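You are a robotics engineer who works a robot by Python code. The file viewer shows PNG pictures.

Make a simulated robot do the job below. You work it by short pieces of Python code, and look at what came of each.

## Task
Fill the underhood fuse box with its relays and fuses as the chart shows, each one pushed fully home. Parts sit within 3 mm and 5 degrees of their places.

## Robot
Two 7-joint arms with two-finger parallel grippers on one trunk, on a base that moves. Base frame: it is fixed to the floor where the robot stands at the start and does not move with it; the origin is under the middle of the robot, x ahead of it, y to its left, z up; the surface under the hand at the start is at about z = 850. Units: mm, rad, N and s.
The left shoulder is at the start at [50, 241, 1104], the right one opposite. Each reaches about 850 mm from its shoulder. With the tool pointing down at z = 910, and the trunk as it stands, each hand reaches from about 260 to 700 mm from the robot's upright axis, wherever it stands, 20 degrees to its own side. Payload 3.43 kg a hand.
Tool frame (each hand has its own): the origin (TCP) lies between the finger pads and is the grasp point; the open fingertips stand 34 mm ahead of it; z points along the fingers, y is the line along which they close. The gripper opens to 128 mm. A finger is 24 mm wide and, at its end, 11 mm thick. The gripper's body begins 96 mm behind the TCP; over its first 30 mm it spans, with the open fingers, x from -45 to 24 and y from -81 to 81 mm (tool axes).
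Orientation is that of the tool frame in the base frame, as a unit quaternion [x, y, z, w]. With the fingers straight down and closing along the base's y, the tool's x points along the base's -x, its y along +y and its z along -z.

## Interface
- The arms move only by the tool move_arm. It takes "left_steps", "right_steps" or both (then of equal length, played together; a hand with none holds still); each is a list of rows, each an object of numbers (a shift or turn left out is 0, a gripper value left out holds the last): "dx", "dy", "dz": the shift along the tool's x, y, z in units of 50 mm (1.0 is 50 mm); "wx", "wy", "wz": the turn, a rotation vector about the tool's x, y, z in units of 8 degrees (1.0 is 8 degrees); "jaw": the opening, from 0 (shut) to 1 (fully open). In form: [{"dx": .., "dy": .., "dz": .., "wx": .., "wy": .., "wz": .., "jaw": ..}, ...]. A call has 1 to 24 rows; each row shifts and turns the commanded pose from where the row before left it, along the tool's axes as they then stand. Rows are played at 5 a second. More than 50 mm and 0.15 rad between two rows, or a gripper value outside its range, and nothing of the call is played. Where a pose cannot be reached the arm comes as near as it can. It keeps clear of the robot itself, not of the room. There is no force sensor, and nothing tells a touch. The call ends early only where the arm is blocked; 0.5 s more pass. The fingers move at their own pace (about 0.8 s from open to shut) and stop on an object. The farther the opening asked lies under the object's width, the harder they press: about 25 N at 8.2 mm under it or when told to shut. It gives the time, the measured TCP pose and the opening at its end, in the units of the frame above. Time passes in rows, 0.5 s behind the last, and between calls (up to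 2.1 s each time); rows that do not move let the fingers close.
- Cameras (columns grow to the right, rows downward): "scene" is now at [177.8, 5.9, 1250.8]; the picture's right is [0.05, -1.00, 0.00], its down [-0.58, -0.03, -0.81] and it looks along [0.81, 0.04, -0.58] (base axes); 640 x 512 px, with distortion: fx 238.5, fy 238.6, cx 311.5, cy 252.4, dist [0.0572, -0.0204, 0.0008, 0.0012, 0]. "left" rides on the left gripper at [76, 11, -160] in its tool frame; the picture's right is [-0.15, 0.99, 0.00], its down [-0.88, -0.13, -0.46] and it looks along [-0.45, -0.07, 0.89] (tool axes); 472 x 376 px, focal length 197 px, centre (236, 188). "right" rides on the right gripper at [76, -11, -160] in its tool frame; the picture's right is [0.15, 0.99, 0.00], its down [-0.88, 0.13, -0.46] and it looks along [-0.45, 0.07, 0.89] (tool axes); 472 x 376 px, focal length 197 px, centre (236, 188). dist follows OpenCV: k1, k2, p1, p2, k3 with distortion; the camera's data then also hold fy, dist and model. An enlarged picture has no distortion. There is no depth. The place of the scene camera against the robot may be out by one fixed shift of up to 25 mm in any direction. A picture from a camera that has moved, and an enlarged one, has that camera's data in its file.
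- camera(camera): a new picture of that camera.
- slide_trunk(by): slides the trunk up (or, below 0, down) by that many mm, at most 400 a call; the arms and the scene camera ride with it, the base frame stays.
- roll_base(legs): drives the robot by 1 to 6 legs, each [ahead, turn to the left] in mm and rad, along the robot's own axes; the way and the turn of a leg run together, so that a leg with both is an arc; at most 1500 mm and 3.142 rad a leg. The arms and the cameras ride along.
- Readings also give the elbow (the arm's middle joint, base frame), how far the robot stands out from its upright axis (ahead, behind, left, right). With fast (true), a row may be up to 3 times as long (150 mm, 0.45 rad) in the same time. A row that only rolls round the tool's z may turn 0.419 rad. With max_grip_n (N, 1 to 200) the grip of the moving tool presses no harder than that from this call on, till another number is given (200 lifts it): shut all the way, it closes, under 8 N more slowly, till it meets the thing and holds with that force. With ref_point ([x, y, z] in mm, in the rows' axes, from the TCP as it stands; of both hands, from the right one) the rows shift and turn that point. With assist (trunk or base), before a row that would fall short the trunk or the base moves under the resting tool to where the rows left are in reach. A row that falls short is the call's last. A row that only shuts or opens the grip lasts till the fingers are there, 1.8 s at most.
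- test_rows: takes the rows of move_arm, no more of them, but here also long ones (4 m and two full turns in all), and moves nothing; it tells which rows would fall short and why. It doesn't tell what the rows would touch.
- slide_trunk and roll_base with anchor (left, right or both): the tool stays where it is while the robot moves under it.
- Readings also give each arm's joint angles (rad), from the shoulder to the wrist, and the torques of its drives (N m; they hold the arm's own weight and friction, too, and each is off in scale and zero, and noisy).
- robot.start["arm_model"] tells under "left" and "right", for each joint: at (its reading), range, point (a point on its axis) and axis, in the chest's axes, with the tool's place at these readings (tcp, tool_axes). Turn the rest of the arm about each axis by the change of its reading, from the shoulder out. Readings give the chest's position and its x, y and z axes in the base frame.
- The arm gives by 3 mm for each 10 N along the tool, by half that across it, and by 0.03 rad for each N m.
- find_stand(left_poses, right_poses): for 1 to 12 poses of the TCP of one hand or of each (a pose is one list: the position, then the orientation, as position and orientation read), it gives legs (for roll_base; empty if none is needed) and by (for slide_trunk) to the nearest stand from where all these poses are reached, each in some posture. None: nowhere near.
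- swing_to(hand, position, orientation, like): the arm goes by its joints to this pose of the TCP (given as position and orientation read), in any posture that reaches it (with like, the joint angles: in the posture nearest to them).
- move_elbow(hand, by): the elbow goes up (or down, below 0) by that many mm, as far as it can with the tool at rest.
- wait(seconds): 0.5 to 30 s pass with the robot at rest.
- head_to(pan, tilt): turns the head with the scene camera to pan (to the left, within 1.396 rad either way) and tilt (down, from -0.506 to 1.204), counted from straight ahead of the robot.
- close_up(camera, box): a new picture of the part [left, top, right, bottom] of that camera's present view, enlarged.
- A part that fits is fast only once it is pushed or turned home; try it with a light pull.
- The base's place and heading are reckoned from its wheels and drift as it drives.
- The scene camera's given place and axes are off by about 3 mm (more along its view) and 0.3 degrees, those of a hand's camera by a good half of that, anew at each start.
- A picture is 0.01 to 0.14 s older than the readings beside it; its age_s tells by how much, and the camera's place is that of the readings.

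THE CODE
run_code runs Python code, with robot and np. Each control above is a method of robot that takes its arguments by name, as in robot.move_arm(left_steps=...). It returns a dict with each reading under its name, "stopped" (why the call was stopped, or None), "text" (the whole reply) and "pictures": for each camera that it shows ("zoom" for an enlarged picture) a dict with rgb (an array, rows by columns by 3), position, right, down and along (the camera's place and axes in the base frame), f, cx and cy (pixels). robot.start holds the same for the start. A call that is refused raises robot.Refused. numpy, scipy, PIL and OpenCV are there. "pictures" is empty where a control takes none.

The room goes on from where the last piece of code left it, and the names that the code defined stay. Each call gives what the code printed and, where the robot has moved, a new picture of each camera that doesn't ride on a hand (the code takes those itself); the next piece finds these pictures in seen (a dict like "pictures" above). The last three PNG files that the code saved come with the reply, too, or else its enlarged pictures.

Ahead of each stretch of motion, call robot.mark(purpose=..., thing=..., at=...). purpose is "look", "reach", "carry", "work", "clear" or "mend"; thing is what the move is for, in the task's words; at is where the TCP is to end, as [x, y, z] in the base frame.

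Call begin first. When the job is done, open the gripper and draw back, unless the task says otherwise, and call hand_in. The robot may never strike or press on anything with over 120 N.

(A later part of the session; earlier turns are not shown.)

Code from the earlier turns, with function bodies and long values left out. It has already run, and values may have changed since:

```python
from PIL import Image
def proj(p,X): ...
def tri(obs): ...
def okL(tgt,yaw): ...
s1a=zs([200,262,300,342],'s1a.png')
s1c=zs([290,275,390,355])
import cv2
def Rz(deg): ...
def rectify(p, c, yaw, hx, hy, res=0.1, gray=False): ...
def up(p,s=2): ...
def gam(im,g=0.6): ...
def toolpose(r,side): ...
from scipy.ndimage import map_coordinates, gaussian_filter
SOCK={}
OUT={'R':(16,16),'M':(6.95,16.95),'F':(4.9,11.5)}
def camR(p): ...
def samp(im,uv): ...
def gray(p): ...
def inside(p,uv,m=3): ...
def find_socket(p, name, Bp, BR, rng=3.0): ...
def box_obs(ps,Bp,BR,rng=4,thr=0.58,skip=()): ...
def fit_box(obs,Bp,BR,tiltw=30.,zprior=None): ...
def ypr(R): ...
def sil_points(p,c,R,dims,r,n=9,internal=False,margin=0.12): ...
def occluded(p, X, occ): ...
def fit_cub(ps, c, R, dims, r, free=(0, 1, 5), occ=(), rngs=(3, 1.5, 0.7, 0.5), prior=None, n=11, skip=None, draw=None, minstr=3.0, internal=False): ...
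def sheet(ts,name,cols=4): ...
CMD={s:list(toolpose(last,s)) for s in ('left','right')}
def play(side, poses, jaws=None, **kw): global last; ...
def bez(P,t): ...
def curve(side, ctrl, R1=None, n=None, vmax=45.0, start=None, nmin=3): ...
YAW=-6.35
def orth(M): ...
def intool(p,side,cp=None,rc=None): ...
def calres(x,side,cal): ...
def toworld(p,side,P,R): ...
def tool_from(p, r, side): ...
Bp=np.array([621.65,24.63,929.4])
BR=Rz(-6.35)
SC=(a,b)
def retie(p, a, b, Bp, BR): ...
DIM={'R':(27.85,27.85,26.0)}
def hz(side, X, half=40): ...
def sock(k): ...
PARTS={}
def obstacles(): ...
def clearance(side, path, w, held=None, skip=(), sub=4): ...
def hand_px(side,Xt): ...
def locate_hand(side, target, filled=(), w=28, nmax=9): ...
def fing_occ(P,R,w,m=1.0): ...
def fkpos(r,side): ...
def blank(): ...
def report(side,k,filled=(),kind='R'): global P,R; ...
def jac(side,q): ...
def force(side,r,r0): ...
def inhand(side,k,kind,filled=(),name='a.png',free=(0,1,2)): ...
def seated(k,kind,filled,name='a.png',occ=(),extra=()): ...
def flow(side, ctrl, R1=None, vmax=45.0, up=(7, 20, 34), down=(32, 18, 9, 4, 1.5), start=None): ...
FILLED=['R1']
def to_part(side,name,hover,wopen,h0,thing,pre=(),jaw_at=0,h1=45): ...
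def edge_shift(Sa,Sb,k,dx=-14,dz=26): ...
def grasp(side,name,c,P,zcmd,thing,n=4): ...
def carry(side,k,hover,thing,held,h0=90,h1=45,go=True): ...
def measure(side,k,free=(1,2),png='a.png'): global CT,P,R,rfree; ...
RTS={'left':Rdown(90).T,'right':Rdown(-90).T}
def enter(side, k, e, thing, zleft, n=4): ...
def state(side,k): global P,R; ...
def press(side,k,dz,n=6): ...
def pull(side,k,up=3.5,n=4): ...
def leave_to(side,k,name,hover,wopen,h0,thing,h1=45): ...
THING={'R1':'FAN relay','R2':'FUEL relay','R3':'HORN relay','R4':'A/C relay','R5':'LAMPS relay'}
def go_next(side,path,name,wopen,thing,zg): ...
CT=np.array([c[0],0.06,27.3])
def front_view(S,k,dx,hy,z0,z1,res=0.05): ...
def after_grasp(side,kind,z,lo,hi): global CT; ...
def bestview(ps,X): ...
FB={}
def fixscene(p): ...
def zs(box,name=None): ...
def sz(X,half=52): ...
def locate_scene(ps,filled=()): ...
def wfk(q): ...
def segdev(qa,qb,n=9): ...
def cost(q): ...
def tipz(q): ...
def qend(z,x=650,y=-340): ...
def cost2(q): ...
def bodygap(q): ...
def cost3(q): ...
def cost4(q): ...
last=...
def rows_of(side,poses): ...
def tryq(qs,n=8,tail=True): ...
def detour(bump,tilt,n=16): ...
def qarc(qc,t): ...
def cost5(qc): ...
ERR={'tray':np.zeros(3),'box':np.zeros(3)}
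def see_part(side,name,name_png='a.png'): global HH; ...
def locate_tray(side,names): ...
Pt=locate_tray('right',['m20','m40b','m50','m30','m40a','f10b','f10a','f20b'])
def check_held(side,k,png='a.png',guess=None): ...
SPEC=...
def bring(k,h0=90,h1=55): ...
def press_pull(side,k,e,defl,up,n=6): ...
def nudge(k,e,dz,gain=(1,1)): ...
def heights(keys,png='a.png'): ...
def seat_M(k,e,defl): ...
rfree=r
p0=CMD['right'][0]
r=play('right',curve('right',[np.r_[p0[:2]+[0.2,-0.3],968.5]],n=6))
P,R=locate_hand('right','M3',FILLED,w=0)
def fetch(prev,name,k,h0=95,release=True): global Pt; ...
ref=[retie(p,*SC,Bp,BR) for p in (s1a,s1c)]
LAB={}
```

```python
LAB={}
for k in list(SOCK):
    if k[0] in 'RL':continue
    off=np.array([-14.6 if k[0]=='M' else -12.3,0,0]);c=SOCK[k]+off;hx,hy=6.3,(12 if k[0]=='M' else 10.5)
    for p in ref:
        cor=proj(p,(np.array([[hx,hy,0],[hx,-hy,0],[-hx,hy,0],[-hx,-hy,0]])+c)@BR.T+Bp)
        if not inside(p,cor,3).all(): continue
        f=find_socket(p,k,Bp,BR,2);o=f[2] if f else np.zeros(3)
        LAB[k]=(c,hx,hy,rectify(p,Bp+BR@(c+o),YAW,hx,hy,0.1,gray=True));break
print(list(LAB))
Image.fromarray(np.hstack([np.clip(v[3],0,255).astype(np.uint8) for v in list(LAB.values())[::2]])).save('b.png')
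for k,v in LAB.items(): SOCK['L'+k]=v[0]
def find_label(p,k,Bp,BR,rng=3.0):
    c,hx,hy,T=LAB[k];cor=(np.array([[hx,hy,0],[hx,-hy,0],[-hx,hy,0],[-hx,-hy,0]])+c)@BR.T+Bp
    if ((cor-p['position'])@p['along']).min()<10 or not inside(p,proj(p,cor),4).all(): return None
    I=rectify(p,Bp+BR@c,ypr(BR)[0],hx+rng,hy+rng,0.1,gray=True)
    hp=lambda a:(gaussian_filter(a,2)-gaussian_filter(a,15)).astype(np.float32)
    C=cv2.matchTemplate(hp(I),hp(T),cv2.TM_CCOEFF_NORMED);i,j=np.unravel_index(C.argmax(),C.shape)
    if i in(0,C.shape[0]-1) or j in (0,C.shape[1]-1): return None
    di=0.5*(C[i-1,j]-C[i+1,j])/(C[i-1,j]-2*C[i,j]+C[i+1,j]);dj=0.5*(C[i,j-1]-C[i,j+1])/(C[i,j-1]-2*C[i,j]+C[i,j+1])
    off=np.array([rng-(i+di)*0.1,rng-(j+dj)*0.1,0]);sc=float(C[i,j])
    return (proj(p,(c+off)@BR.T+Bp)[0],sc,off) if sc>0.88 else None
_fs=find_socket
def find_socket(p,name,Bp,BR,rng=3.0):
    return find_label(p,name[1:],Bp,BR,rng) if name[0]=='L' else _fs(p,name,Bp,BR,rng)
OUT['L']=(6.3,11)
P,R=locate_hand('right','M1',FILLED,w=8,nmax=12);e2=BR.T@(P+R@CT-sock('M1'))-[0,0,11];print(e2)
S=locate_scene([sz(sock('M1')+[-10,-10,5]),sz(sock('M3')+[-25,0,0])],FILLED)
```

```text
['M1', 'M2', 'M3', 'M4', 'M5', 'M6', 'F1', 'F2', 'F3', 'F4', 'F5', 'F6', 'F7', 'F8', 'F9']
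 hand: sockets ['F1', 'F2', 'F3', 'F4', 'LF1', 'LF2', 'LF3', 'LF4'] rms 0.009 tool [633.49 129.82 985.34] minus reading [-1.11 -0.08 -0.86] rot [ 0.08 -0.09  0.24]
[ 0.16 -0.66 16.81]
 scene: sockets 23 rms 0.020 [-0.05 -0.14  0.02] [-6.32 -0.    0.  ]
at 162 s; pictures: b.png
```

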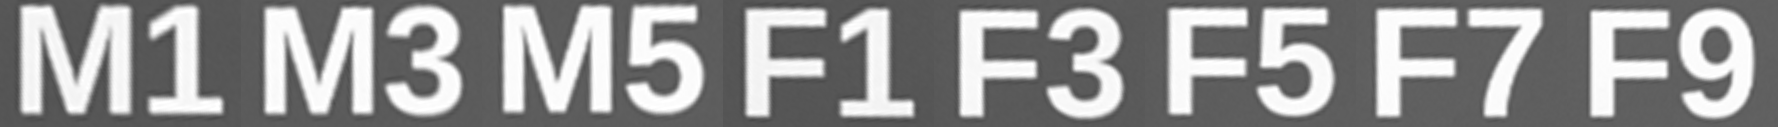

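```python
seat_M('M1',e2*[0.8,0.7,1],16.5)
ERR['box']=np.array([-0.3,0.3,0.5])
fetch('M1','f20b','F9',h0=100);e=bring('F9',h0=85,h1=45)
s4=sz(sock('F9')+[0,0,10],30);Image.fromarray(gam(up(s4,2),0.7)).save('b.png')
```

```text
t=163.2 right cmd [633.87 130.13 975.29] meas-cmd [0.33 0.37 2.71] rot(deg) [ 0.15 -0.17  0.03] w 8.0 chest [170.9, 1.0, 1103.5] 
 hand: sockets ['F1', 'F2', 'F3', 'LF1', 'LF2', 'LF3'] rms 0.008 tool [633.4  130.52 977.98] minus reading [-0.8   0.02 -0.02] rot [ 0.15 -0.17  0.21]
  to seat (no slip) [0.04 0.07 9.45] true-cmd [-0.47  0.39  2.68] F [ 0.3   0.36 -3.78]
t=165.5 right cmd [633.87 130.13 969.43] meas-cmd [-0.37  1.27 -0.63] rot(deg) [ 0.08 -0.09  0.03] w 8.0 chest [171.4, 1.0, 1103.0] 
 hand: sockets ['F1', 'F2', 'F3', 'LF1', 'LF2', 'LF3'] rms 0.011 tool [633.51 130.64 968.47] minus reading [ 0.01 -0.76 -0.33] rot [ 0.07 -0.09  0.13]
  to seat (no slip) [ 0.1   0.15 -0.06] true-cmd [-0.36  0.51 -0.96] F [-0.36  2.79  2.79]
 scene: sockets 22 rms 0.020 [ 0.03 -0.1   0.03] [-6.32 -0.    0.  ]
{'n': 71, 'inl': 63, 'mad': 0.066} in tool [ 0.92 -0.   28.23] slip -0.10 to seat [ 0.1   0.13 -0.16]
17 {'box': 7.7, 'R1': 18.1, 'f20b': 12.0, 'M2': 15.6, 'M1': 3.6}
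t=166.6 right cmd [633.87 130.13 969.43] meas-cmd [0.93 1.57 0.77] rot(deg) [ 0.08 -0.09  0.03] w 22.0 chest [171.2, 1.1, 1103.4] 
t=170.3 right cmd [ 556.46 -291.59  958.07] meas-cmd [-0.76  1.69  0.03] rot(deg) [0.17 0.15 0.03] w 16.9 chest [171.2, 1.1, 1103.1] 
 scene: sockets 22 rms 0.036 [-0.18 -0.14  0.11] [-6.33  0.    0.01]
M1 {'n': 124, 'inl': 115, 'mad': 0.024} to socket [0.   0.14 0.11]
f20b [ 556.35 -289.77  907.43] [-0.17  0.48  0.  ] [-4.75  0.    0.  ] {'n': 65, 'inl': 49, 'mad': 0.098} tool [ 555.05 -290.19  958.3 ] part-tool [  1.3    0.42 -50.87]
 tray: n 6 tool [ 555.24 -290.66  958.3 ] minus reading [-0.46 -0.76  0.2 ] minus cmd [-1.23  0.93  0.23] yaw 0.25 rms 0.04
t=172.1 right cmd [ 557.44 -291.27  938.31] meas-cmd [0.76 1.37 0.89] rot(deg) [0.33 0.14 0.03] w 4.3 chest [171.2, 1.1, 1103.1] 
 held at [ 0.03 -0.15 31.5 ] {'n': 39, 'inl': 36, 'mad': 0.092}
12 {'box': 3.7}
12 {'box': 3.7}
t=174.9 right cmd [561.41 -85.68 978.12] meas-cmd [-0.11  1.58  0.98] rot(deg) [0.33 0.14 0.03] w 4.1 chest [171.2, 1.1, 1103.3] 
 hand: sockets ['F5', 'F6', 'F7', 'F8', 'LF6', 'LF7', 'LF8', 'LM4', 'LM5'] rms 0.012 tool [561.35 -85.17 978.3 ] minus reading [ 0.05 -1.07 -0.8 ] rot [0.33 0.14 0.19]
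 scene: sockets 15 rms 0.022 [ 0.05 -0.12 -0.13] [-6.28 -0.    0.  ]
{'n': 39, 'inl': 32, 'mad': 0.086} in tool [-0.43  0.   33.09] to seat [ 0.12 -0.04  9.58] [-6.16  0.18  0.31] true-cmd [-0.06  0.5   0.18]
at 175 s; pictures: scene, c.png, a.png, b.png
```

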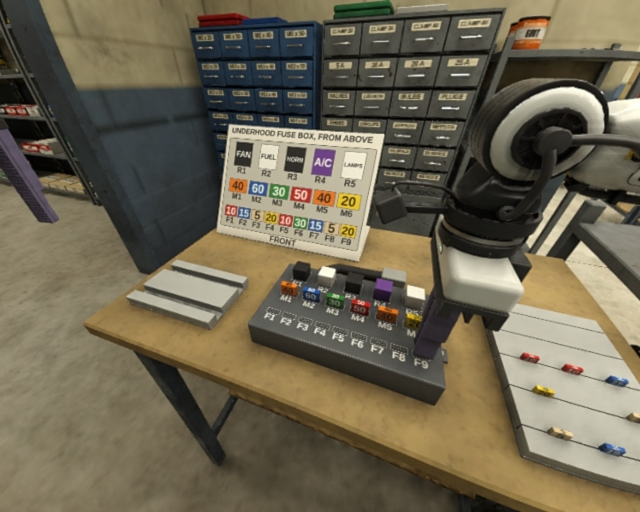

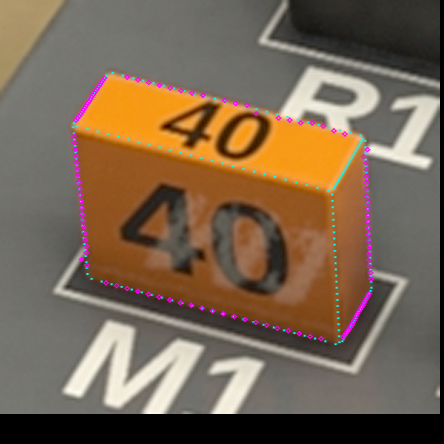

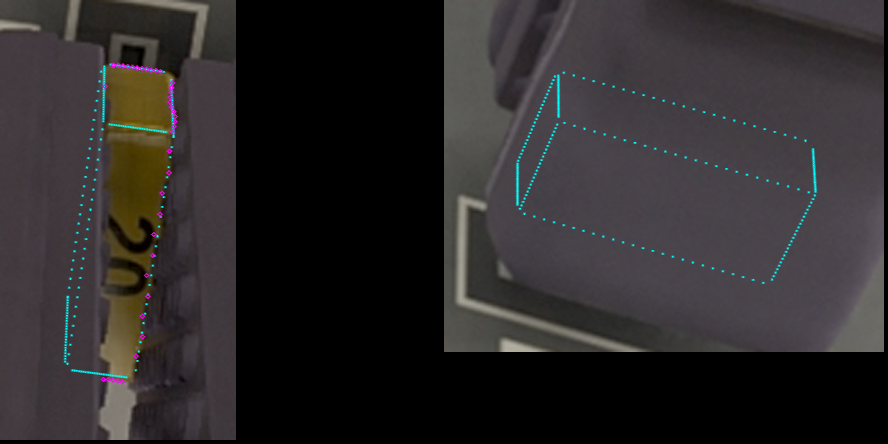

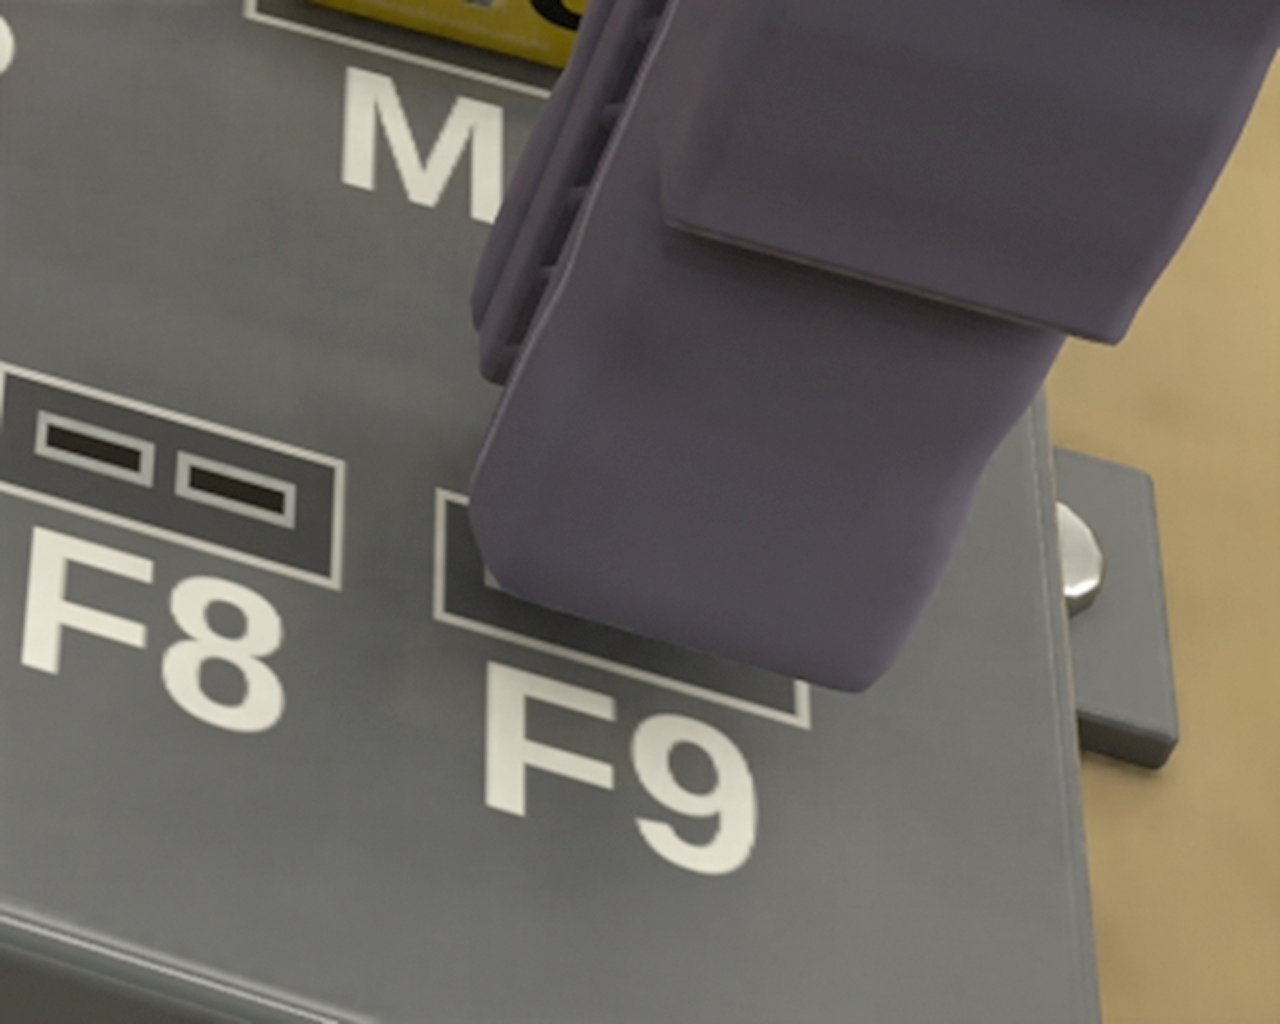

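```python
def overlay(p,c,Rr,kind,name,s=3,extra=()):
    im=gam(up(p,s),0.5).copy();d=np.array(DIM[kind])/2
    for a in range(3):
        b,e=[i for i in range(3) if i!=a]
        for sb in(-1,1):
            for se in(-1,1):
                q=np.zeros((12,3));q[:,a]=np.linspace(-1,1,12);q[:,b]=sb;q[:,e]=se
                for u in proj(p,(q*d)@Rr.T+c)*s-0.5: cv2.circle(im,(int(u[0]*16),int(u[1]*16)),16,(0,255,255),-1,cv2.LINE_AA,4)
    for X in extra:
        u=proj(p,X)[0]*s-0.5;cv2.circle(im,(int(u[0]*16),int(u[1]*16)),32,(255,0,255),-1,cv2.LINE_AA,4)
    Image.fromarray(im).save(name)
g=toworld(hz('right',(0,0,33),22),'right',P,R)
for z in (30.5,31.5,32.5):
  for free in ((1,),(0,1),(0,1,3)):
    c,Rr,d,info=fit_cub([g],P+R@[0,0,z],R@RTS['right'],DIM['F'],0.6,free=free,occ=fing_occ(P,R,5.05,0),rngs=(0.9,0.6,0.5));print(z,free,R.T@(c-P),ypr(Rr),info)
c,Rr,d,info=fit_cub([g],P+R@[0,0,31.5],R@RTS['right'],DIM['F'],0.6,free=(1,),occ=fing_occ(P,R,5.05,0),rngs=(0.9,0.6,0.5))
overlay(g,c,Rr,'F','a.png')
```

```text
30.5 (1,) [ 0.41 -0.   30.5 ] [-6.16  0.18  0.31] {'n': 40, 'inl': 26, 'mad': 0.058}
30.5 (0, 1) [ 0.42 -0.27 30.5 ] [-6.16  0.18  0.31] {'n': 37, 'inl': 32, 'mad': 0.034}
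30.5 (0, 1, 3) [ 0.41 -0.27 30.5 ] [-6.16  0.18  0.77] {'n': 37, 'inl': 32, 'mad': 0.033}
31.5 (1,) [ 0.07  0.   31.5 ] [-6.16  0.18  0.31] {'n': 40, 'inl': 31, 'mad': 0.066}
31.5 (0, 1) [ 0.08 -0.2  31.5 ] [-6.16  0.18  0.31] {'n': 38, 'inl': 32, 'mad': 0.041}
31.5 (0, 1, 3) [-0.02 -0.2  31.5 ] [-6.16  0.18  2.7 ] {'n': 38, 'inl': 32, 'mad': 0.023}
32.5 (1,) [-0.25  0.   32.5 ] [-6.16  0.18  0.31] {'n': 39, 'inl': 35, 'mad': 0.098}
32.5 (0, 1) [-0.25 -0.13 32.5 ] [-6.16  0.18  0.31] {'n': 38, 'inl': 31, 'mad': 0.028}
32.5 (0, 1, 3) [-0.23 -0.15 32.5 ] [-6.16  0.18 -0.27] {'n': 39, 'inl': 33, 'mad': 0.032}
at 175 s; pictures: a.png
```

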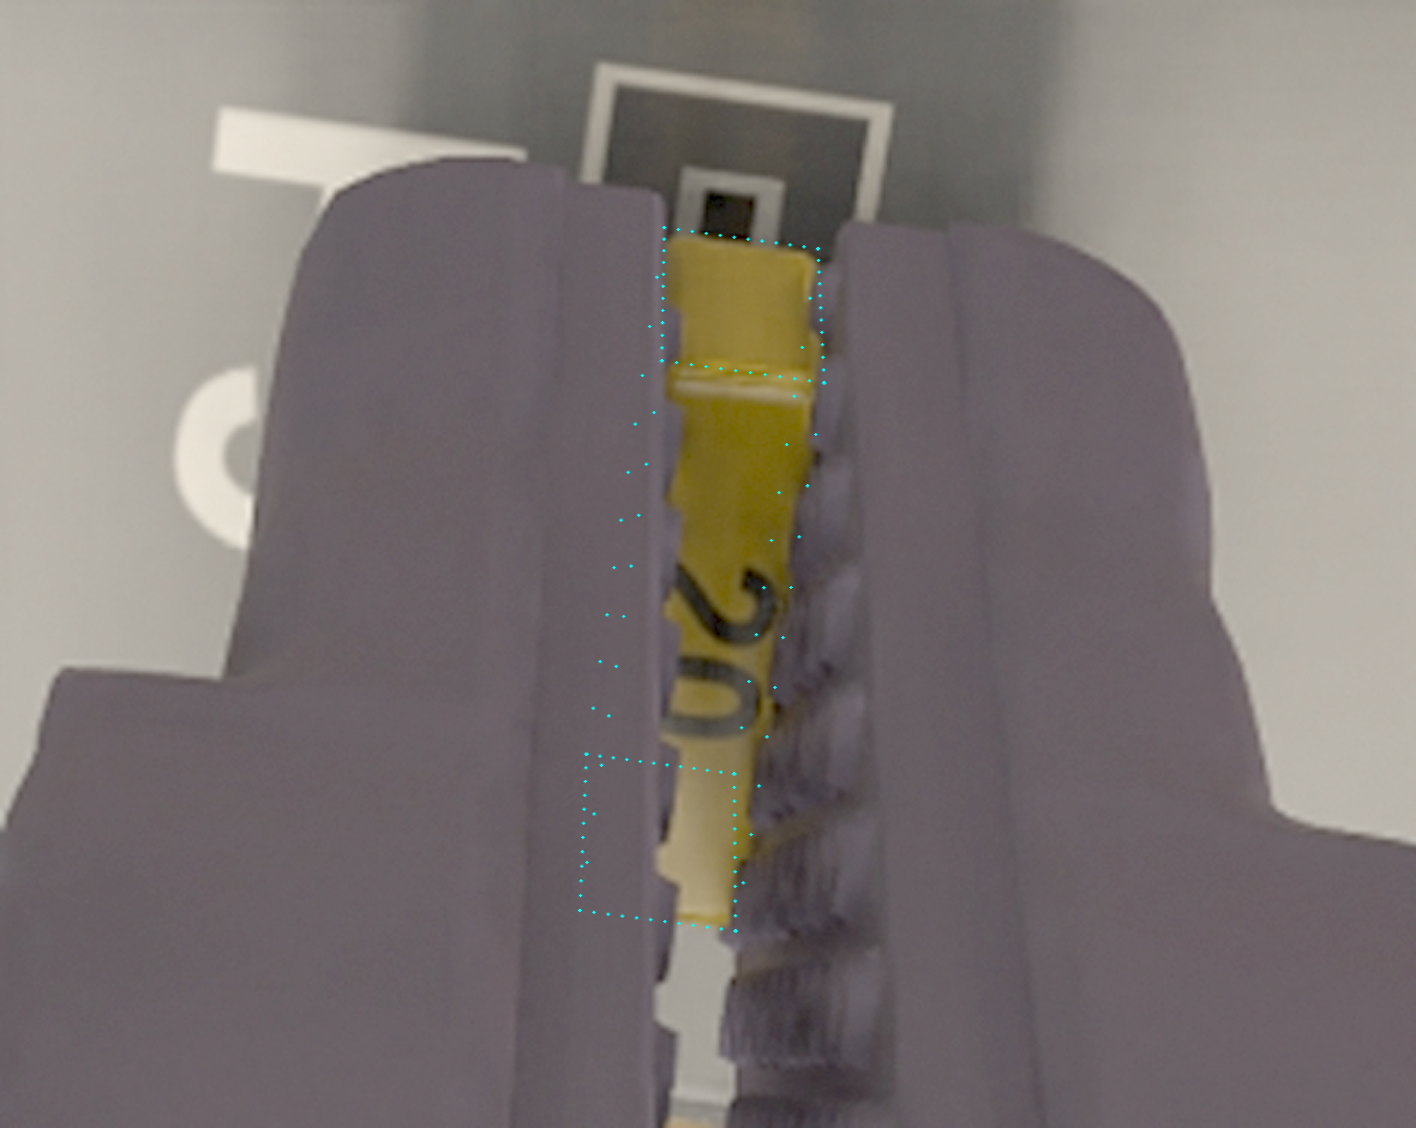

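```python
def measure_F(k,png='a.png'):
    global P,R,CT,rfree
    P,R=locate_hand('right',k,FILLED,w=5,nmax=10);rfree=last
    g=toworld(hz('right',(0,0,33),24),'right',P,R);dr=[]
    c,Rr,d,info=fit_cub([g],P+R@CT,R@RTS['right'],DIM['F'],0.6,free=(1,),occ=fing_occ(P,R,5.05,0),rngs=(0.9,0.6,0.5),draw=dr)
    CT=R.T@(c-P);e=BR.T@(c-sock(k))-[0,0,DIM['F'][2]/2]
    print(info,'in tool',CT,'to seat',e,'true-cmd',P-CMD['right'][0]);sheet(dr,png);return e
CT=np.array([0.07,0,31.5]);e=measure_F('F9')
e=enter('right','F9',e*[0.8,0.8,1],THING['F9'],3.0,n=3)
assert e[2]<5.8
e=press('right','F9',3+7,n=4);blank()
```

```text
hand: sockets ['F5', 'F6', 'F7', 'F8', 'LF5', 'LF6', 'LF7', 'LF8', 'LM4', 'LM5'] rms 0.016 tool [561.35 -85.17 978.32] minus reading [ 0.05 -1.07 -0.78] rot [0.33 0.14 0.18]
{'n': 39, 'inl': 26, 'mad': 0.06} in tool [ 0.06  0.   31.5 ] to seat [ 0.11  0.44 11.2 ] true-cmd [-0.07  0.51  0.2 ]
t=175.9 right cmd [561.28 -86.02 969.92] meas-cmd [2.32 0.82 2.58] rot(deg) [ 0.16 -0.01  0.03] w 4.1 chest [171.0, 1.1, 1103.4] 
 hand: sockets ['F5', 'F6', 'F7', 'F8', 'LF6', 'LF7', 'LF8', 'LM4', 'LM5'] rms 0.020 tool [561.16 -85.13 972.45] minus reading [-2.44  0.07 -0.05] rot [ 0.17 -0.01  0.21]
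  to seat (no slip) [0.02 0.39 5.33] true-cmd [-0.12  0.89  2.53] F [ 0.8  -0.61 -4.64]
t=177.0 right cmd [561.28 -86.02 959.92] meas-cmd [0.32 1.72 7.38] rot(deg) [ 0.24 -0.09  0.03] w 4.1 chest [170.0, 0.0, 1103.8] 
 hand: sockets ['F5', 'F6', 'F7', 'F8', 'LF6', 'LF7', 'LF8', 'LM4', 'LM5'] rms 0.021 tool [561.13 -85.31 966.89] minus reading [-0.47 -1.01 -0.41] rot [ 0.25 -0.1   0.18]
  to seat (no slip) [ 0.05  0.25 -0.24] true-cmd [-0.15  0.71  6.96] F [  0.77   0.92 -14.44]
at 177 s; pictures: scene, a.png
```

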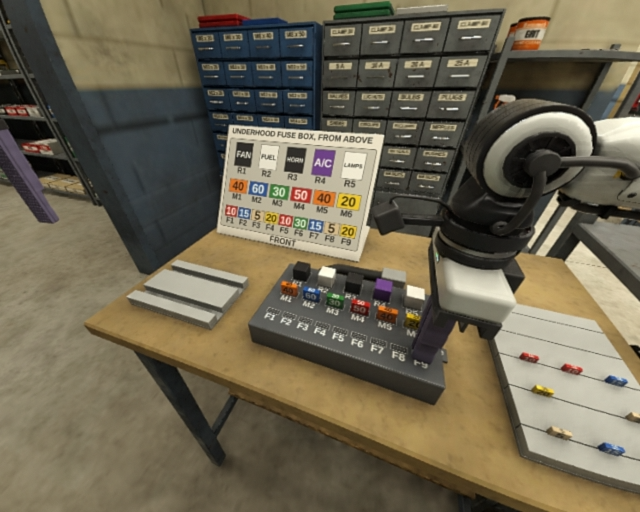

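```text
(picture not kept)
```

```python
p0=CMD['right'][0];z0=P[2];a=curve('right',[p0-[0,0,3]],n=2);b=curve('right',[np.r_[p0[:2],z0+0.9]],n=3,start=a[-1])
play('right',a+[a[-1]]+b);e=state('right','F9')
def slip_F(png='a.png'):
    g=toworld(hz('right',(0,0,33),24),'right',P,R);dr=[]
    c,Rr,d,info=fit_cub([g],P+R@CT,R@RTS['right'],DIM['F'],0.6,free=(1,),occ=fing_occ(P,R,5.05,0),rngs=(0.9,0.6,0.5),draw=dr)
    print('  apparent shift in the pads %.2f'%((R.T@(c-P))[0]-CT[0]),info);sheet(dr,png)
slip_F()
```

```text
t=178.4 right cmd [561.28 -86.02 967.79] meas-cmd [ 0.52  1.72 -0.49] rot(deg) [0.25 0.07 0.03] w 4.1 chest [172.0, 1.1, 1104.8] 
 hand: sockets ['F5', 'F6', 'F7', 'F8', 'LF6', 'LF7', 'LF8', 'LM4', 'LM5'] rms 0.019 tool [561.29 -85.32 966.81] minus reading [-0.51 -1.02 -0.49] rot [0.26 0.06 0.19]
  to seat (no slip) [ 0.12  0.25 -0.31] true-cmd [ 0.    0.7  -0.98] F [-0.52 -0.29  2.42]
  apparent shift in the pads 0.00 {'n': 40, 'inl': 25, 'mad': 0.096}
at 178 s; pictures: scene, a.png
```

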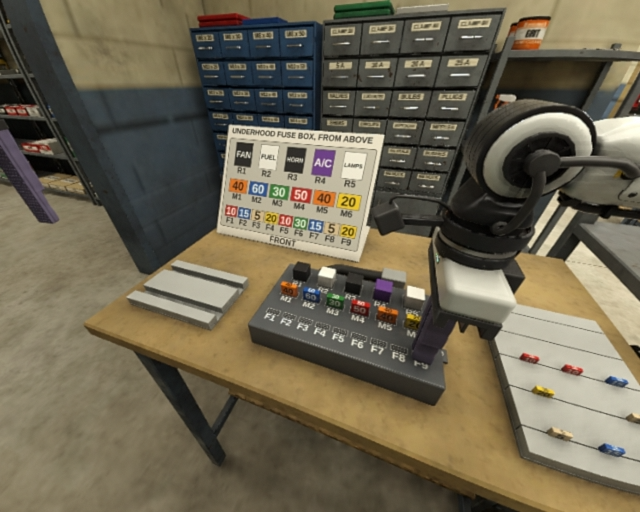

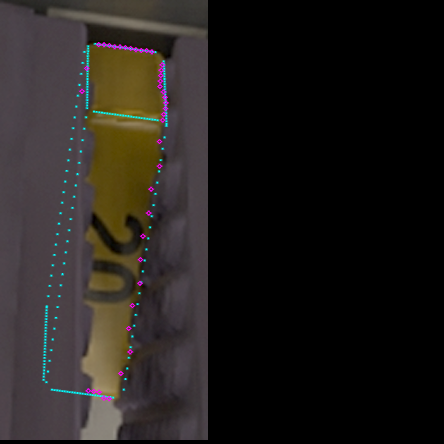

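```python
def bring(k,h0=90,h1=55):
    sp=SPEC[k[0]];hov=929.4+sp['zt']+DIM[k[0]][2]/2+sp['blade']+4.0
    path=carry('right',k,hov,THING[k],sp['held'],h0=h0,h1=h1,go=False);t=play('right',path,test=True);assert 'every row' in t,t
    r=carry('right',k,hov,THING[k],sp['held'],h0=h0,h1=h1);assert not r['stopped']
    e=measure_F(k);global DEV;DEV=P-CMD['right'][0]-ERR['box'];return e
def seat_F(k,e,defl=10.5):
    if np.abs(e[:2]).max()>1.0:
        e=nudge(k,e,min(3.0,e[2]-8.0),(0.75,0.8));assert np.abs(e[:2]).max()<1.0
    e=enter('right',k,e*[0.8,0.8,1],THING[k],3.0,n=3);assert e[2]<6.0,e
    err=P-CMD['right'][0];ERR['box'][:2]=0.5*ERR['box'][:2]+0.5*err[:2]
    e=press_pull('right',k,e,defl,0.5,n=4);assert e[2]<0.7,e
    slip_F()
ERR['box']=np.array([-0.1,0.7,0.4])
fetch('F9','f5a','F8',h0=80);e=bring('F8',h0=85,h1=55)
```

```text
13 {'box': 6.1, 'f5a': 11.9, 'M6': 23.8, 'F9': 5.7}
t=179.1 right cmd [561.28 -86.02 967.79] meas-cmd [ 0.22  1.02 -0.49] rot(deg) [0.25 0.07 0.03] w 16.9 chest [172.0, 1.0, 1105.1] 
t=182.0 right cmd [ 551.44 -341.21  958.21] meas-cmd [ 0.66 -0.29  0.79] rot(deg) [-0.01 -0.16  0.03] w 16.9 chest [172.0, 1.3, 1101.5] 
 scene: sockets 19 rms 0.019 [ 0.07 -0.08 -0.15] [-6.28 -0.    0.  ]
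F9 {'n': 120, 'inl': 106, 'mad': 0.059} to socket [0.   0.38 0.23]
f5a [ 551.29 -339.91  907.43] [0.31 0.13 0.  ] [-4.16  0.    0.  ] {'n': 66, 'inl': 47, 'mad': 0.13} tool [ 552.05 -340.96  958.79] part-tool [ -0.76   1.05 -51.36]
 tray: n 6 tool [ 552.11 -340.9   959.29] minus reading [0.01 0.6  0.29] minus cmd [0.67 0.32 1.08] yaw 0.22 rms 0.07
t=183.8 right cmd [ 550.58 -340.56  937.88] meas-cmd [0.92 1.36 1.32] rot(deg) [-0.01 -0.16  0.03] w 4.3 chest [172.0, 1.3, 1101.5] 
 held at [-0.87 -0.27 31.5 ] {'n': 37, 'inl': 35, 'mad': 0.038}
14 {'box': 3.3, 'F9': 8.0}
14 {'box': 3.3, 'F9': 8.0}
t=187.0 right cmd [564.52 -56.36 977.73] meas-cmd [0.68 0.96 1.88] rot(deg) [-0.01 -0.16  0.03] w 3.7 chest [171.7, 0.5, 1103.5] 
 hand: sockets ['F4', 'F5', 'F6', 'F7', 'LF5', 'LF6', 'LF7', 'LM3', 'LM4', 'LM5'] rms 0.025 tool [564.41 -55.67 979.56] minus reading [-0.79 -0.27 -0.04] rot [-0.   -0.16  0.22]
{'n': 38, 'inl': 21, 'mad': 0.173} in tool [-0.87 -0.   31.5 ] to seat [ 0.08  0.   12.43] true-cmd [-0.11  0.69  1.83]
at 187 s; pictures: scene, c.png, b.png, a.png
```

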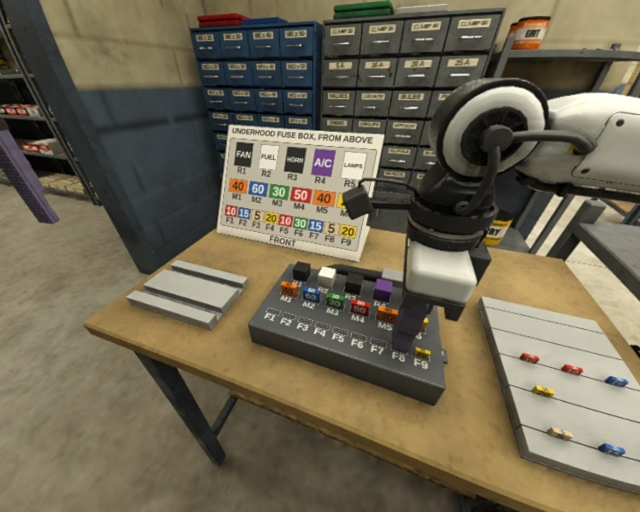

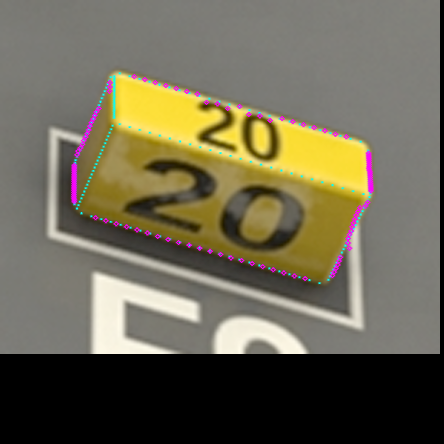

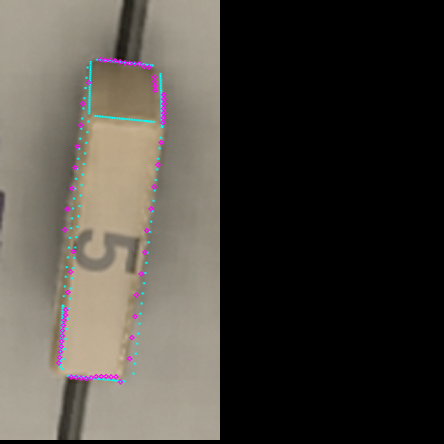

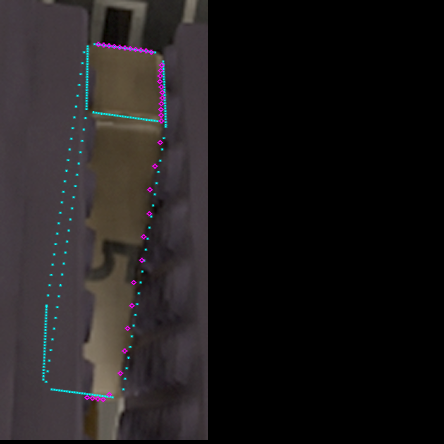

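```python
seat_F('F8',e)
fetch('F8','f15a','F7',h0=85);e=bring('F7',h0=90,h1=65)
```

```text
t=187.9 right cmd [564.45 -56.36 968.29] meas-cmd [0.45 0.86 3.51] rot(deg) [ 0.07 -0.25  0.03] w 3.7 chest [171.5, 0.5, 1103.7] 
 hand: sockets ['F5', 'F6', 'F7', 'LF5', 'LF6', 'LF7', 'LM3', 'LM4', 'LM5'] rms 0.027 tool [564.4  -55.18 971.75] minus reading [-0.5   0.32 -0.05] rot [ 0.07 -0.25  0.2 ]
  to seat (no slip) [0.06 0.53 4.62] true-cmd [-0.05  1.17  3.46] F [-0.92  0.1  -3.99]
t=189.8 right cmd [564.45 -56.36 967.63] meas-cmd [0.95 1.26 0.47] rot(deg) [ 0.08 -0.09  0.03] w 3.7 chest [172.4, 0.3, 1102.3] 
 hand: sockets ['F5', 'F6', 'F7', 'LF5', 'LF6', 'LF7', 'LM3', 'LM4', 'LM5'] rms 0.019 tool [564.45 -55.66 966.3 ] minus reading [-0.95 -0.56 -1.8 ] rot [ 0.07 -0.09  0.17]
  to seat (no slip) [ 0.08  0.05 -0.83] true-cmd [ 0.    0.7  -1.33] F [-1.36 -0.3   6.49]
  apparent shift in the pads -0.01 {'n': 39, 'inl': 28, 'mad': 0.111}
14 {'box': 5.9, 'f15a': 11.9, 'M6': 23.9, 'M5': 23.9, 'F9': 9.7, 'F8': 5.9}
t=190.6 right cmd [564.45 -56.36 967.63] meas-cmd [1.05 0.96 1.27] rot(deg) [ 0.08 -0.09  0.03] w 17.2 chest [172.1, 0.2, 1102.7] 
t=193.6 right cmd [ 600.78 -346.41  957.95] meas-cmd [0.62 1.41 1.85] rot(deg) [ 0.08 -0.09  0.19] w 17.2 chest [171.9, 0.7, 1105.1] 
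 scene: sockets 21 rms 0.020 [-0.01 -0.09 -0.02] [-6.28 -0.   -0.  ]
F8 {'n': 119, 'inl': 107, 'mad': 0.066} to socket [-0.    0.29  0.25]
f15a [ 600.72 -344.56  907.43] [-0.06  1.03  0.  ] [-5.89  0.    0.  ] {'n': 65, 'inl': 49, 'mad': 0.067} tool [ 600.91 -344.95  958.84] part-tool [ -0.2    0.39 -51.41]
 tray: n 6 tool [ 601.01 -345.81  959.06] minus reading [-0.39 -0.81 -0.74] minus cmd [0.24 0.6  1.1 ] yaw 0.23 rms 0.04
t=195.4 right cmd [ 600.6  -346.24  937.87] meas-cmd [ 0.7  -0.76  0.33] rot(deg) [0.09 0.08 0.03] w 4.0 chest [171.9, 0.7, 1105.1] 
 held at [ 0.11 -0.27 31.5 ] {'n': 38, 'inl': 35, 'mad': 0.074}
15 {'box': 3.3, 'F8': 6.8}
Traceback (most recent call last):
  File "code92", line 3, in <module>
    fetch('F8','f15a','F7',h0=85);e=bring('F7',h0=90,h1=65)
                                    ~~~~~^^^^^^^^^^^^^^^^^^
  File "code91", line 4, in bring
    path=carry('right',k,hov,THING[k],sp['held'],h0=h0,h1=h1,go=False);t=play('right',path,test=True);assert 'every row' in t,t
  File "code42", line 17, in carry
    assert all(v>7 for n,v in cl.items() if n!='box') and cl.get('box',9)>1.5
           ^^^^^^^^^^^^^^^^^^^^^^^^^^^^^^^^^^^^^^^^^^^^^^^^^^^^^^^^^^^^^^^^^^
AssertionError
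at 195 s; pictures: scene, a.png, c.png, b.png
```

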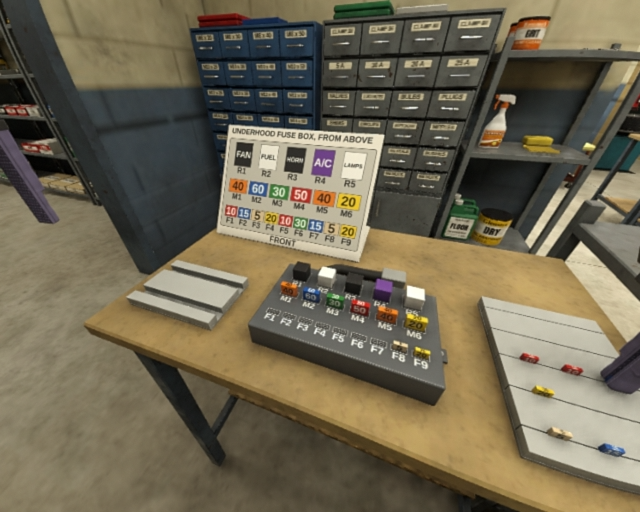

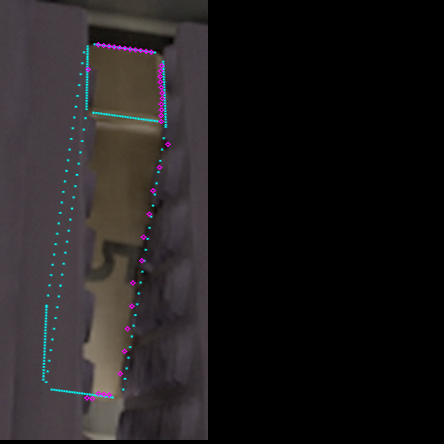

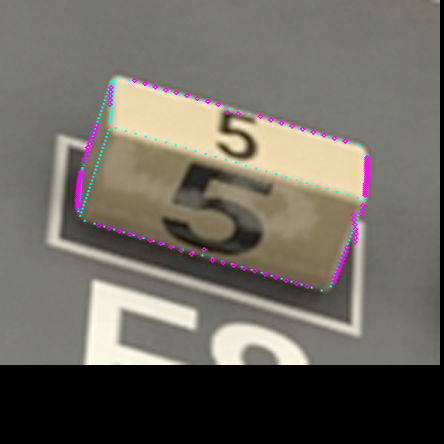

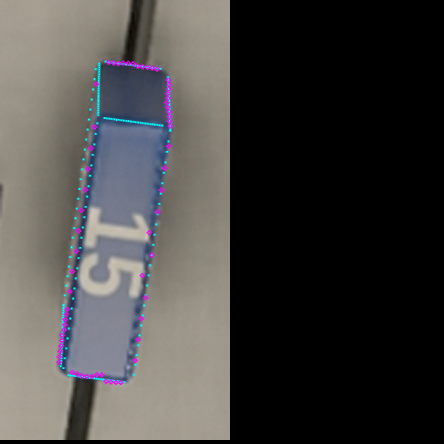

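```python
def carry(side,k,hover,thing,held,h0=90,h1=45,go=True):
    p0=CMD[side][0];tgt=np.r_[(sock(k)-CMD[side][1]@np.r_[CT[:2],0])[:2],hover]-ERR['box']
    path=flow(side,[p0+[0,0,h0*0.7],p0+[0,0,h0],p0+[0,0,h0],tgt+[0,0,h1],tgt+[0,0,h1*0.9],tgt+[0,0,h1*0.5],tgt])
    cl=clearance(side,path,2*held[1],held)
    if not go:
        print(len(path),cl,'top',max(p[2] for p,_ in path).round());assert all(v>6.3 for n,v in cl.items() if n!='box') and cl.get('box',9)>1.5
        return path
    robot.mark(purpose='carry',thing=thing,at=list(map(float,sock(k)+[0,0,CT[2]+DIM[k[0]][2]/2])))
    return play(side,path)
e=bring('F7',h0=85,h1=62)
```

```text
15 {'box': 3.3, 'F8': 6.8} top 1027.0
t=198.7 right cmd [567.59 -28.75 977.73] meas-cmd [1.11 0.05 0.07] rot(deg) [0.09 0.08 0.03] w 4.0 chest [171.3, 0.0, 1104.6] 
 hand: sockets ['F3', 'F4', 'F5', 'F6', 'LF3', 'LF4', 'LF5', 'LF6', 'LM3', 'LM4'] rms 0.023 tool [568.6  -28.13 976.74] minus reading [-0.1   0.57 -1.06] rot [0.08 0.07 0.19]
{'n': 40, 'inl': 27, 'mad': 0.089} in tool [ 0.18  0.   31.5 ] to seat [ 1.07 -0.09  9.61] true-cmd [ 1.    0.62 -0.99]
at 199 s; pictures: scene, a.png
```

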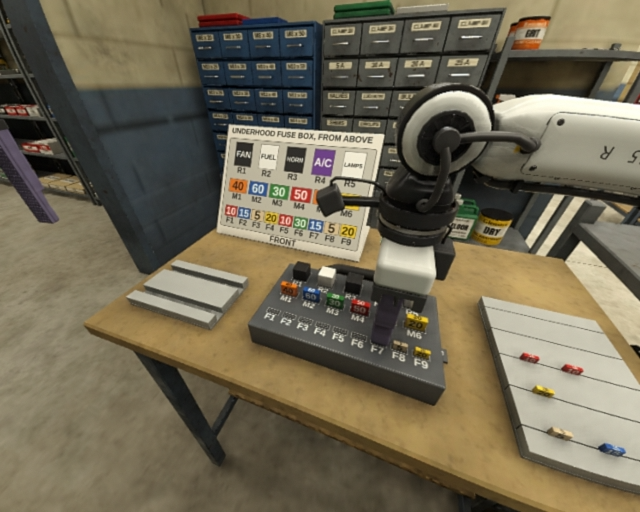

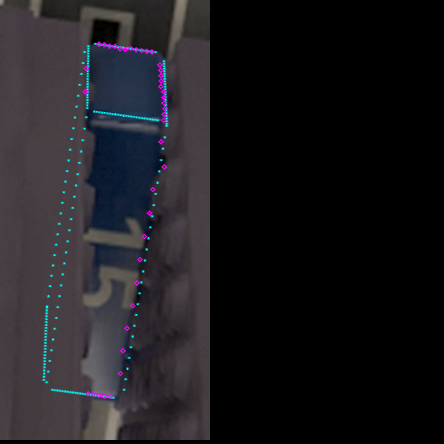

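```python
seat_F('F7',e)
fetch('F7','f30','F6',h0=85);e=bring('F6',h0=85,h1=65)
```

```text
t=199.2 right cmd [566.81 -28.59 976.11] meas-cmd [1.89 1.29 0.89] rot(deg) [-0.08  0.09  0.03] w 4.0 chest [171.3, 0.0, 1104.6] 
 hand: sockets ['F3', 'F4', 'F5', 'F6', 'LF4', 'LF5', 'LF6', 'LM3', 'LM4'] rms 0.023 tool [567.51 -28.19 976.54] minus reading [-1.19 -0.89 -0.46] rot [-0.07  0.08  0.22]
  to seat (no slip) [-0.   -0.35  9.41] true-cmd [0.71 0.41 0.43] F [-0.39 -1.91  1.99]
t=200.1 right cmd [566.84 -28.32 969.7 ] meas-cmd [0.36 1.02 2.9 ] rot(deg) [-0.17 -0.15  0.03] w 4.0 chest [171.5, 0.0, 1104.7] 
 hand: sockets ['F3', 'F4', 'F5', 'F6', 'LF4', 'LF5', 'LF6', 'LM3', 'LM4'] rms 0.023 tool [567.43 -27.77 971.74] minus reading [ 0.23 -0.47 -0.86] rot [-0.17 -0.16  0.13]
  to seat (no slip) [0.   0.02 4.61] true-cmd [0.59 0.55 2.04] F [-2.94  0.87 -3.77]
t=202.1 right cmd [566.84 -28.32 967.63] meas-cmd [ 1.56  0.72 -1.93] rot(deg) [-0.09 -0.08  0.03] w 4.0 chest [171.9, 1.3, 1104.8] 
 hand: sockets ['F3', 'F4', 'F5', 'F6', 'LF4', 'LF5', 'LF6', 'LM3', 'LM4'] rms 0.027 tool [567.5  -27.97 965.64] minus reading [-0.9  -0.37 -0.06] rot [-0.08 -0.08  0.16]
  to seat (no slip) [ 0.05 -0.13 -1.49] true-cmd [ 0.66  0.35 -1.99] F [-3.75  0.72  7.71]
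  apparent shift in the pads -0.02 {'n': 40, 'inl': 24, 'mad': 0.101}
14 {'box': 6.0, 'f30': 11.8, 'M5': 24.7, 'F8': 8.7, 'F7': 5.4}
t=203.0 right cmd [566.84 -28.32 967.63] meas-cmd [-0.94  0.82  1.57] rot(deg) [-0.17 -0.15  0.03] w 17.1 chest [171.2, 0.3, 1104.9] 
t=206.1 right cmd [ 501.15 -335.25  957.79] meas-cmd [0.85 1.25 2.61] rot(deg) [-0.17 -0.15  0.03] w 17.1 chest [172.9, 0.7, 1104.3] 
 scene: sockets 22 rms 0.019 [-0.08 -0.06  0.01] [-6.29  0.   -0.  ]
F7 {'n': 126, 'inl': 101, 'mad': 0.069} to socket [0.   0.3  0.28]
f30 [ 501.89 -334.26  907.43] [0.65 0.24 0.  ] [-5.69  0.    0.  ] {'n': 64, 'inl': 49, 'mad': 0.074} tool [ 501.37 -334.43  959.1 ] part-tool [  0.52   0.17 -51.68]
 tray: n 6 tool [ 500.72 -334.61  959.36] minus reading [-1.28 -0.61 -1.04] minus cmd [-0.43  0.63  1.57] yaw 0.15 rms 0.07
t=208.0 right cmd [ 501.55 -335.16  937.64] meas-cmd [1.65 2.06 1.96] rot(deg) [-0.09 -0.08  0.03] w 4.2 chest [172.8, 0.6, 1101.3] 
 held at [-0.54 -0.33 31.5 ] {'n': 38, 'inl': 31, 'mad': 0.048}
15 {'box': 3.3, 'F7': 7.6} top 1029.0
t=211.3 right cmd [570.54   0.91 977.73] meas-cmd [0.06 1.89 0.77] rot(deg) [-0.09 -0.08  0.03] w 4.2 chest [170.8, 0.4, 1102.3] 
 hand: sockets ['F2', 'F3', 'F4', 'F5', 'LF2', 'LF3', 'LF4', 'LF5', 'LM2', 'LM3'] rms 0.024 tool [570.14   2.94 978.21] minus reading [-0.46  0.14 -0.29] rot [-0.07 -0.09  0.16]
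{'n': 38, 'inl': 30, 'mad': 0.088} in tool [-0.55 -0.   31.5 ] to seat [-0.74  1.16 11.08] true-cmd [-0.4   2.02  0.48]
at 211 s; pictures: scene, c.png, b.png, a.png
```

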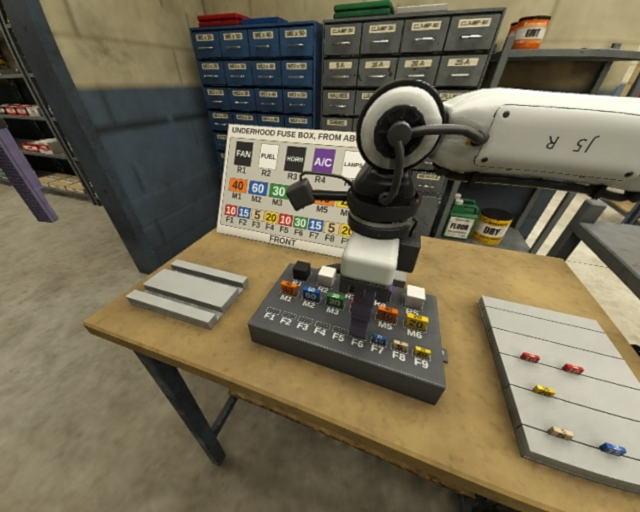

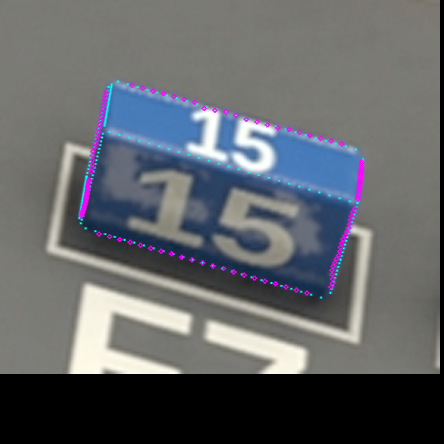

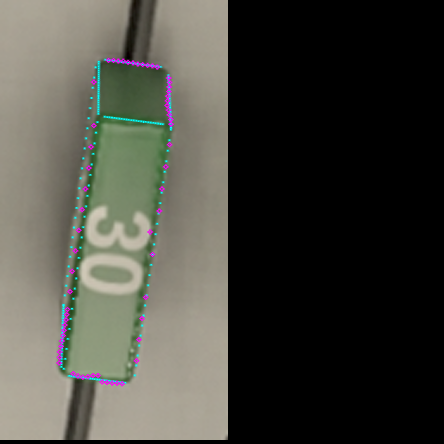

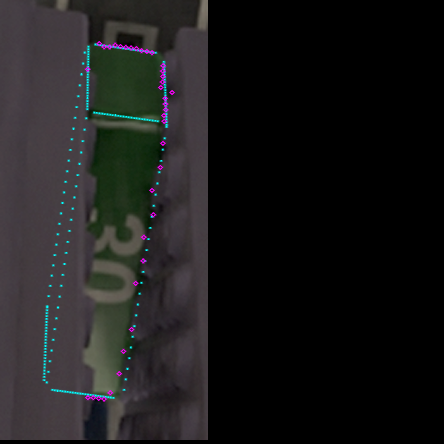

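```python
def seat_F(k,e,defl=11):
    if np.abs(e[:2]).max()>1.0:
        robot.mark(purpose='carry',thing=THING[k],at=list(map(float,sock(k)+[0,0,37.7])))
        e=nudge(k,e,min(3.0,e[2]-8.0),(0.75,0.8));assert np.abs(e[:2]).max()<1.0
    e=enter('right',k,e*[0.8,0.8,1],THING[k],3.0,n=3);assert e[2]<6.0,e
    err=P-CMD['right'][0];ERR['box'][:2]=0.5*ERR['box'][:2]+0.5*err[:2]
    e=press_pull('right',k,e,defl,0.1,n=4);assert e[2]<0.7,e
    slip_F()
seat_F('F6',e)
fetch('F6','f10b','F5',h0=85);e=bring('F5',h0=85,h1=65)
```

```text
t=211.9 right cmd [570.99  -0.07 974.73] meas-cmd [-0.49  2.27  1.17] rot(deg) [-0.16  0.01  0.03] w 4.2 chest [170.9, 0.4, 1102.3] 
 hand: sockets ['F2', 'F3', 'F4', 'F5', 'LF3', 'LF4', 'LF5', 'LM2', 'LM3'] rms 0.036 tool [570.47   1.55 976.19] minus reading [-0.03 -0.65  0.29] rot [-0.14 -0.    0.17]
  to seat (no slip) [-0.3  -0.23  9.06] true-cmd [-0.52  1.62  1.46] F [ 0.33 -1.22  0.3 ]
t=212.7 right cmd [571.26   0.08 968.66] meas-cmd [0.44 1.42 3.74] rot(deg) [-0.09 -0.08  0.03] w 4.0 chest [170.5, 0.4, 1102.4] 
 hand: sockets ['F2', 'F3', 'F4', 'F5', 'LF3', 'LF4', 'LF5', 'LM2', 'LM3'] rms 0.031 tool [570.9    1.48 972.21] minus reading [-0.8  -0.02 -0.19] rot [-0.07 -0.09  0.16]
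  to seat (no slip) [ 0.17 -0.2   5.09] true-cmd [-0.36  1.4   3.55] F [-0.06 -0.63 -5.83]
t=214.7 right cmd [571.26   0.08 967.22] meas-cmd [ 0.74  1.72 -0.52] rot(deg) [0.25 0.07 0.03] w 4.0 chest [171.0, 0.7, 1102.0] 
 hand: sockets ['F2', 'F3', 'F4', 'F5', 'LF3', 'LF4', 'LF5', 'LM2', 'LM3'] rms 0.027 tool [571.01   1.53 966.61] minus reading [-0.99 -0.27 -0.09] rot [0.26 0.06 0.18]
  to seat (no slip) [ 0.18  0.03 -0.52] true-cmd [-0.25  1.45 -0.62] F [-0.28 -4.67  3.9 ]
  apparent shift in the pads 0.08 {'n': 38, 'inl': 29, 'mad': 0.137}
14 {'box': 5.5, 'f10b': 11.4, 'M5': 24.8, 'M4': 23.4, 'F7': 8.5, 'F6': 5.3}
t=215.5 right cmd [571.26   0.08 967.22] meas-cmd [0.14 1.22 0.68] rot(deg) [0.25 0.07 0.03] w 17.2 chest [170.8, 0.4, 1102.3] 
t=218.6 right cmd [ 606.43 -296.49  957.5 ] meas-cmd [-0.73  1.99  0.5 ] rot(deg) [0.09 0.08 0.03] w 17.2 chest [172.1, 0.1, 1104.2] 
 scene: sockets 21 rms 0.014 [-0.03 -0.13 -0.01] [-6.3 -0.   0. ]
F6 {'n': 124, 'inl': 108, 'mad': 0.063} to socket [0.   0.16 0.3 ]
f10b [ 605.85 -295.75  907.43] [-0.47  0.04  0.  ] [-5.46  0.    0.  ] {'n': 64, 'inl': 50, 'mad': 0.08} tool [ 606.07 -294.27  958.39] part-tool [ -0.22  -1.48 -50.96]
 tray: n 5 tool [ 606.51 -294.23  958.59] minus reading [0.81 0.27 0.59] minus cmd [0.08 2.26 1.08] yaw 0.23 rms 0.09
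t=220.5 right cmd [ 606.29 -297.67  937.88] meas-cmd [0.71 2.57 1.52] rot(deg) [0.09 0.08 0.03] w 4.2 chest [172.1, 0.1, 1104.2] 
 held at [-0.45 -0.33 31.5 ] {'n': 37, 'inl': 30, 'mad': 0.075}
15 {'box': 3.3, 'F6': 7.2} top 1029.0
t=223.9 right cmd [574.05  29.32 977.73] meas-cmd [0.15 1.98 1.17] rot(deg) [0.09 0.08 0.03] w 4.2 chest [172.1, 0.1, 1103.8] 
 hand: sockets ['F1', 'F2', 'F3', 'F4', 'LF2', 'LF3', 'LF4', 'LM1', 'LM2', 'LM3'] rms 0.023 tool [573.57  29.98 979.19] minus reading [-0.63 -1.32  0.29] rot [0.09 0.07 0.16]
{'n': 38, 'inl': 28, 'mad': 0.129} in tool [-0.41 -0.   31.5 ] to seat [-0.42 -0.37 12.06] true-cmd [-0.48  0.66  1.46]
at 224 s; pictures: scene, c.png, b.png, a.png
```

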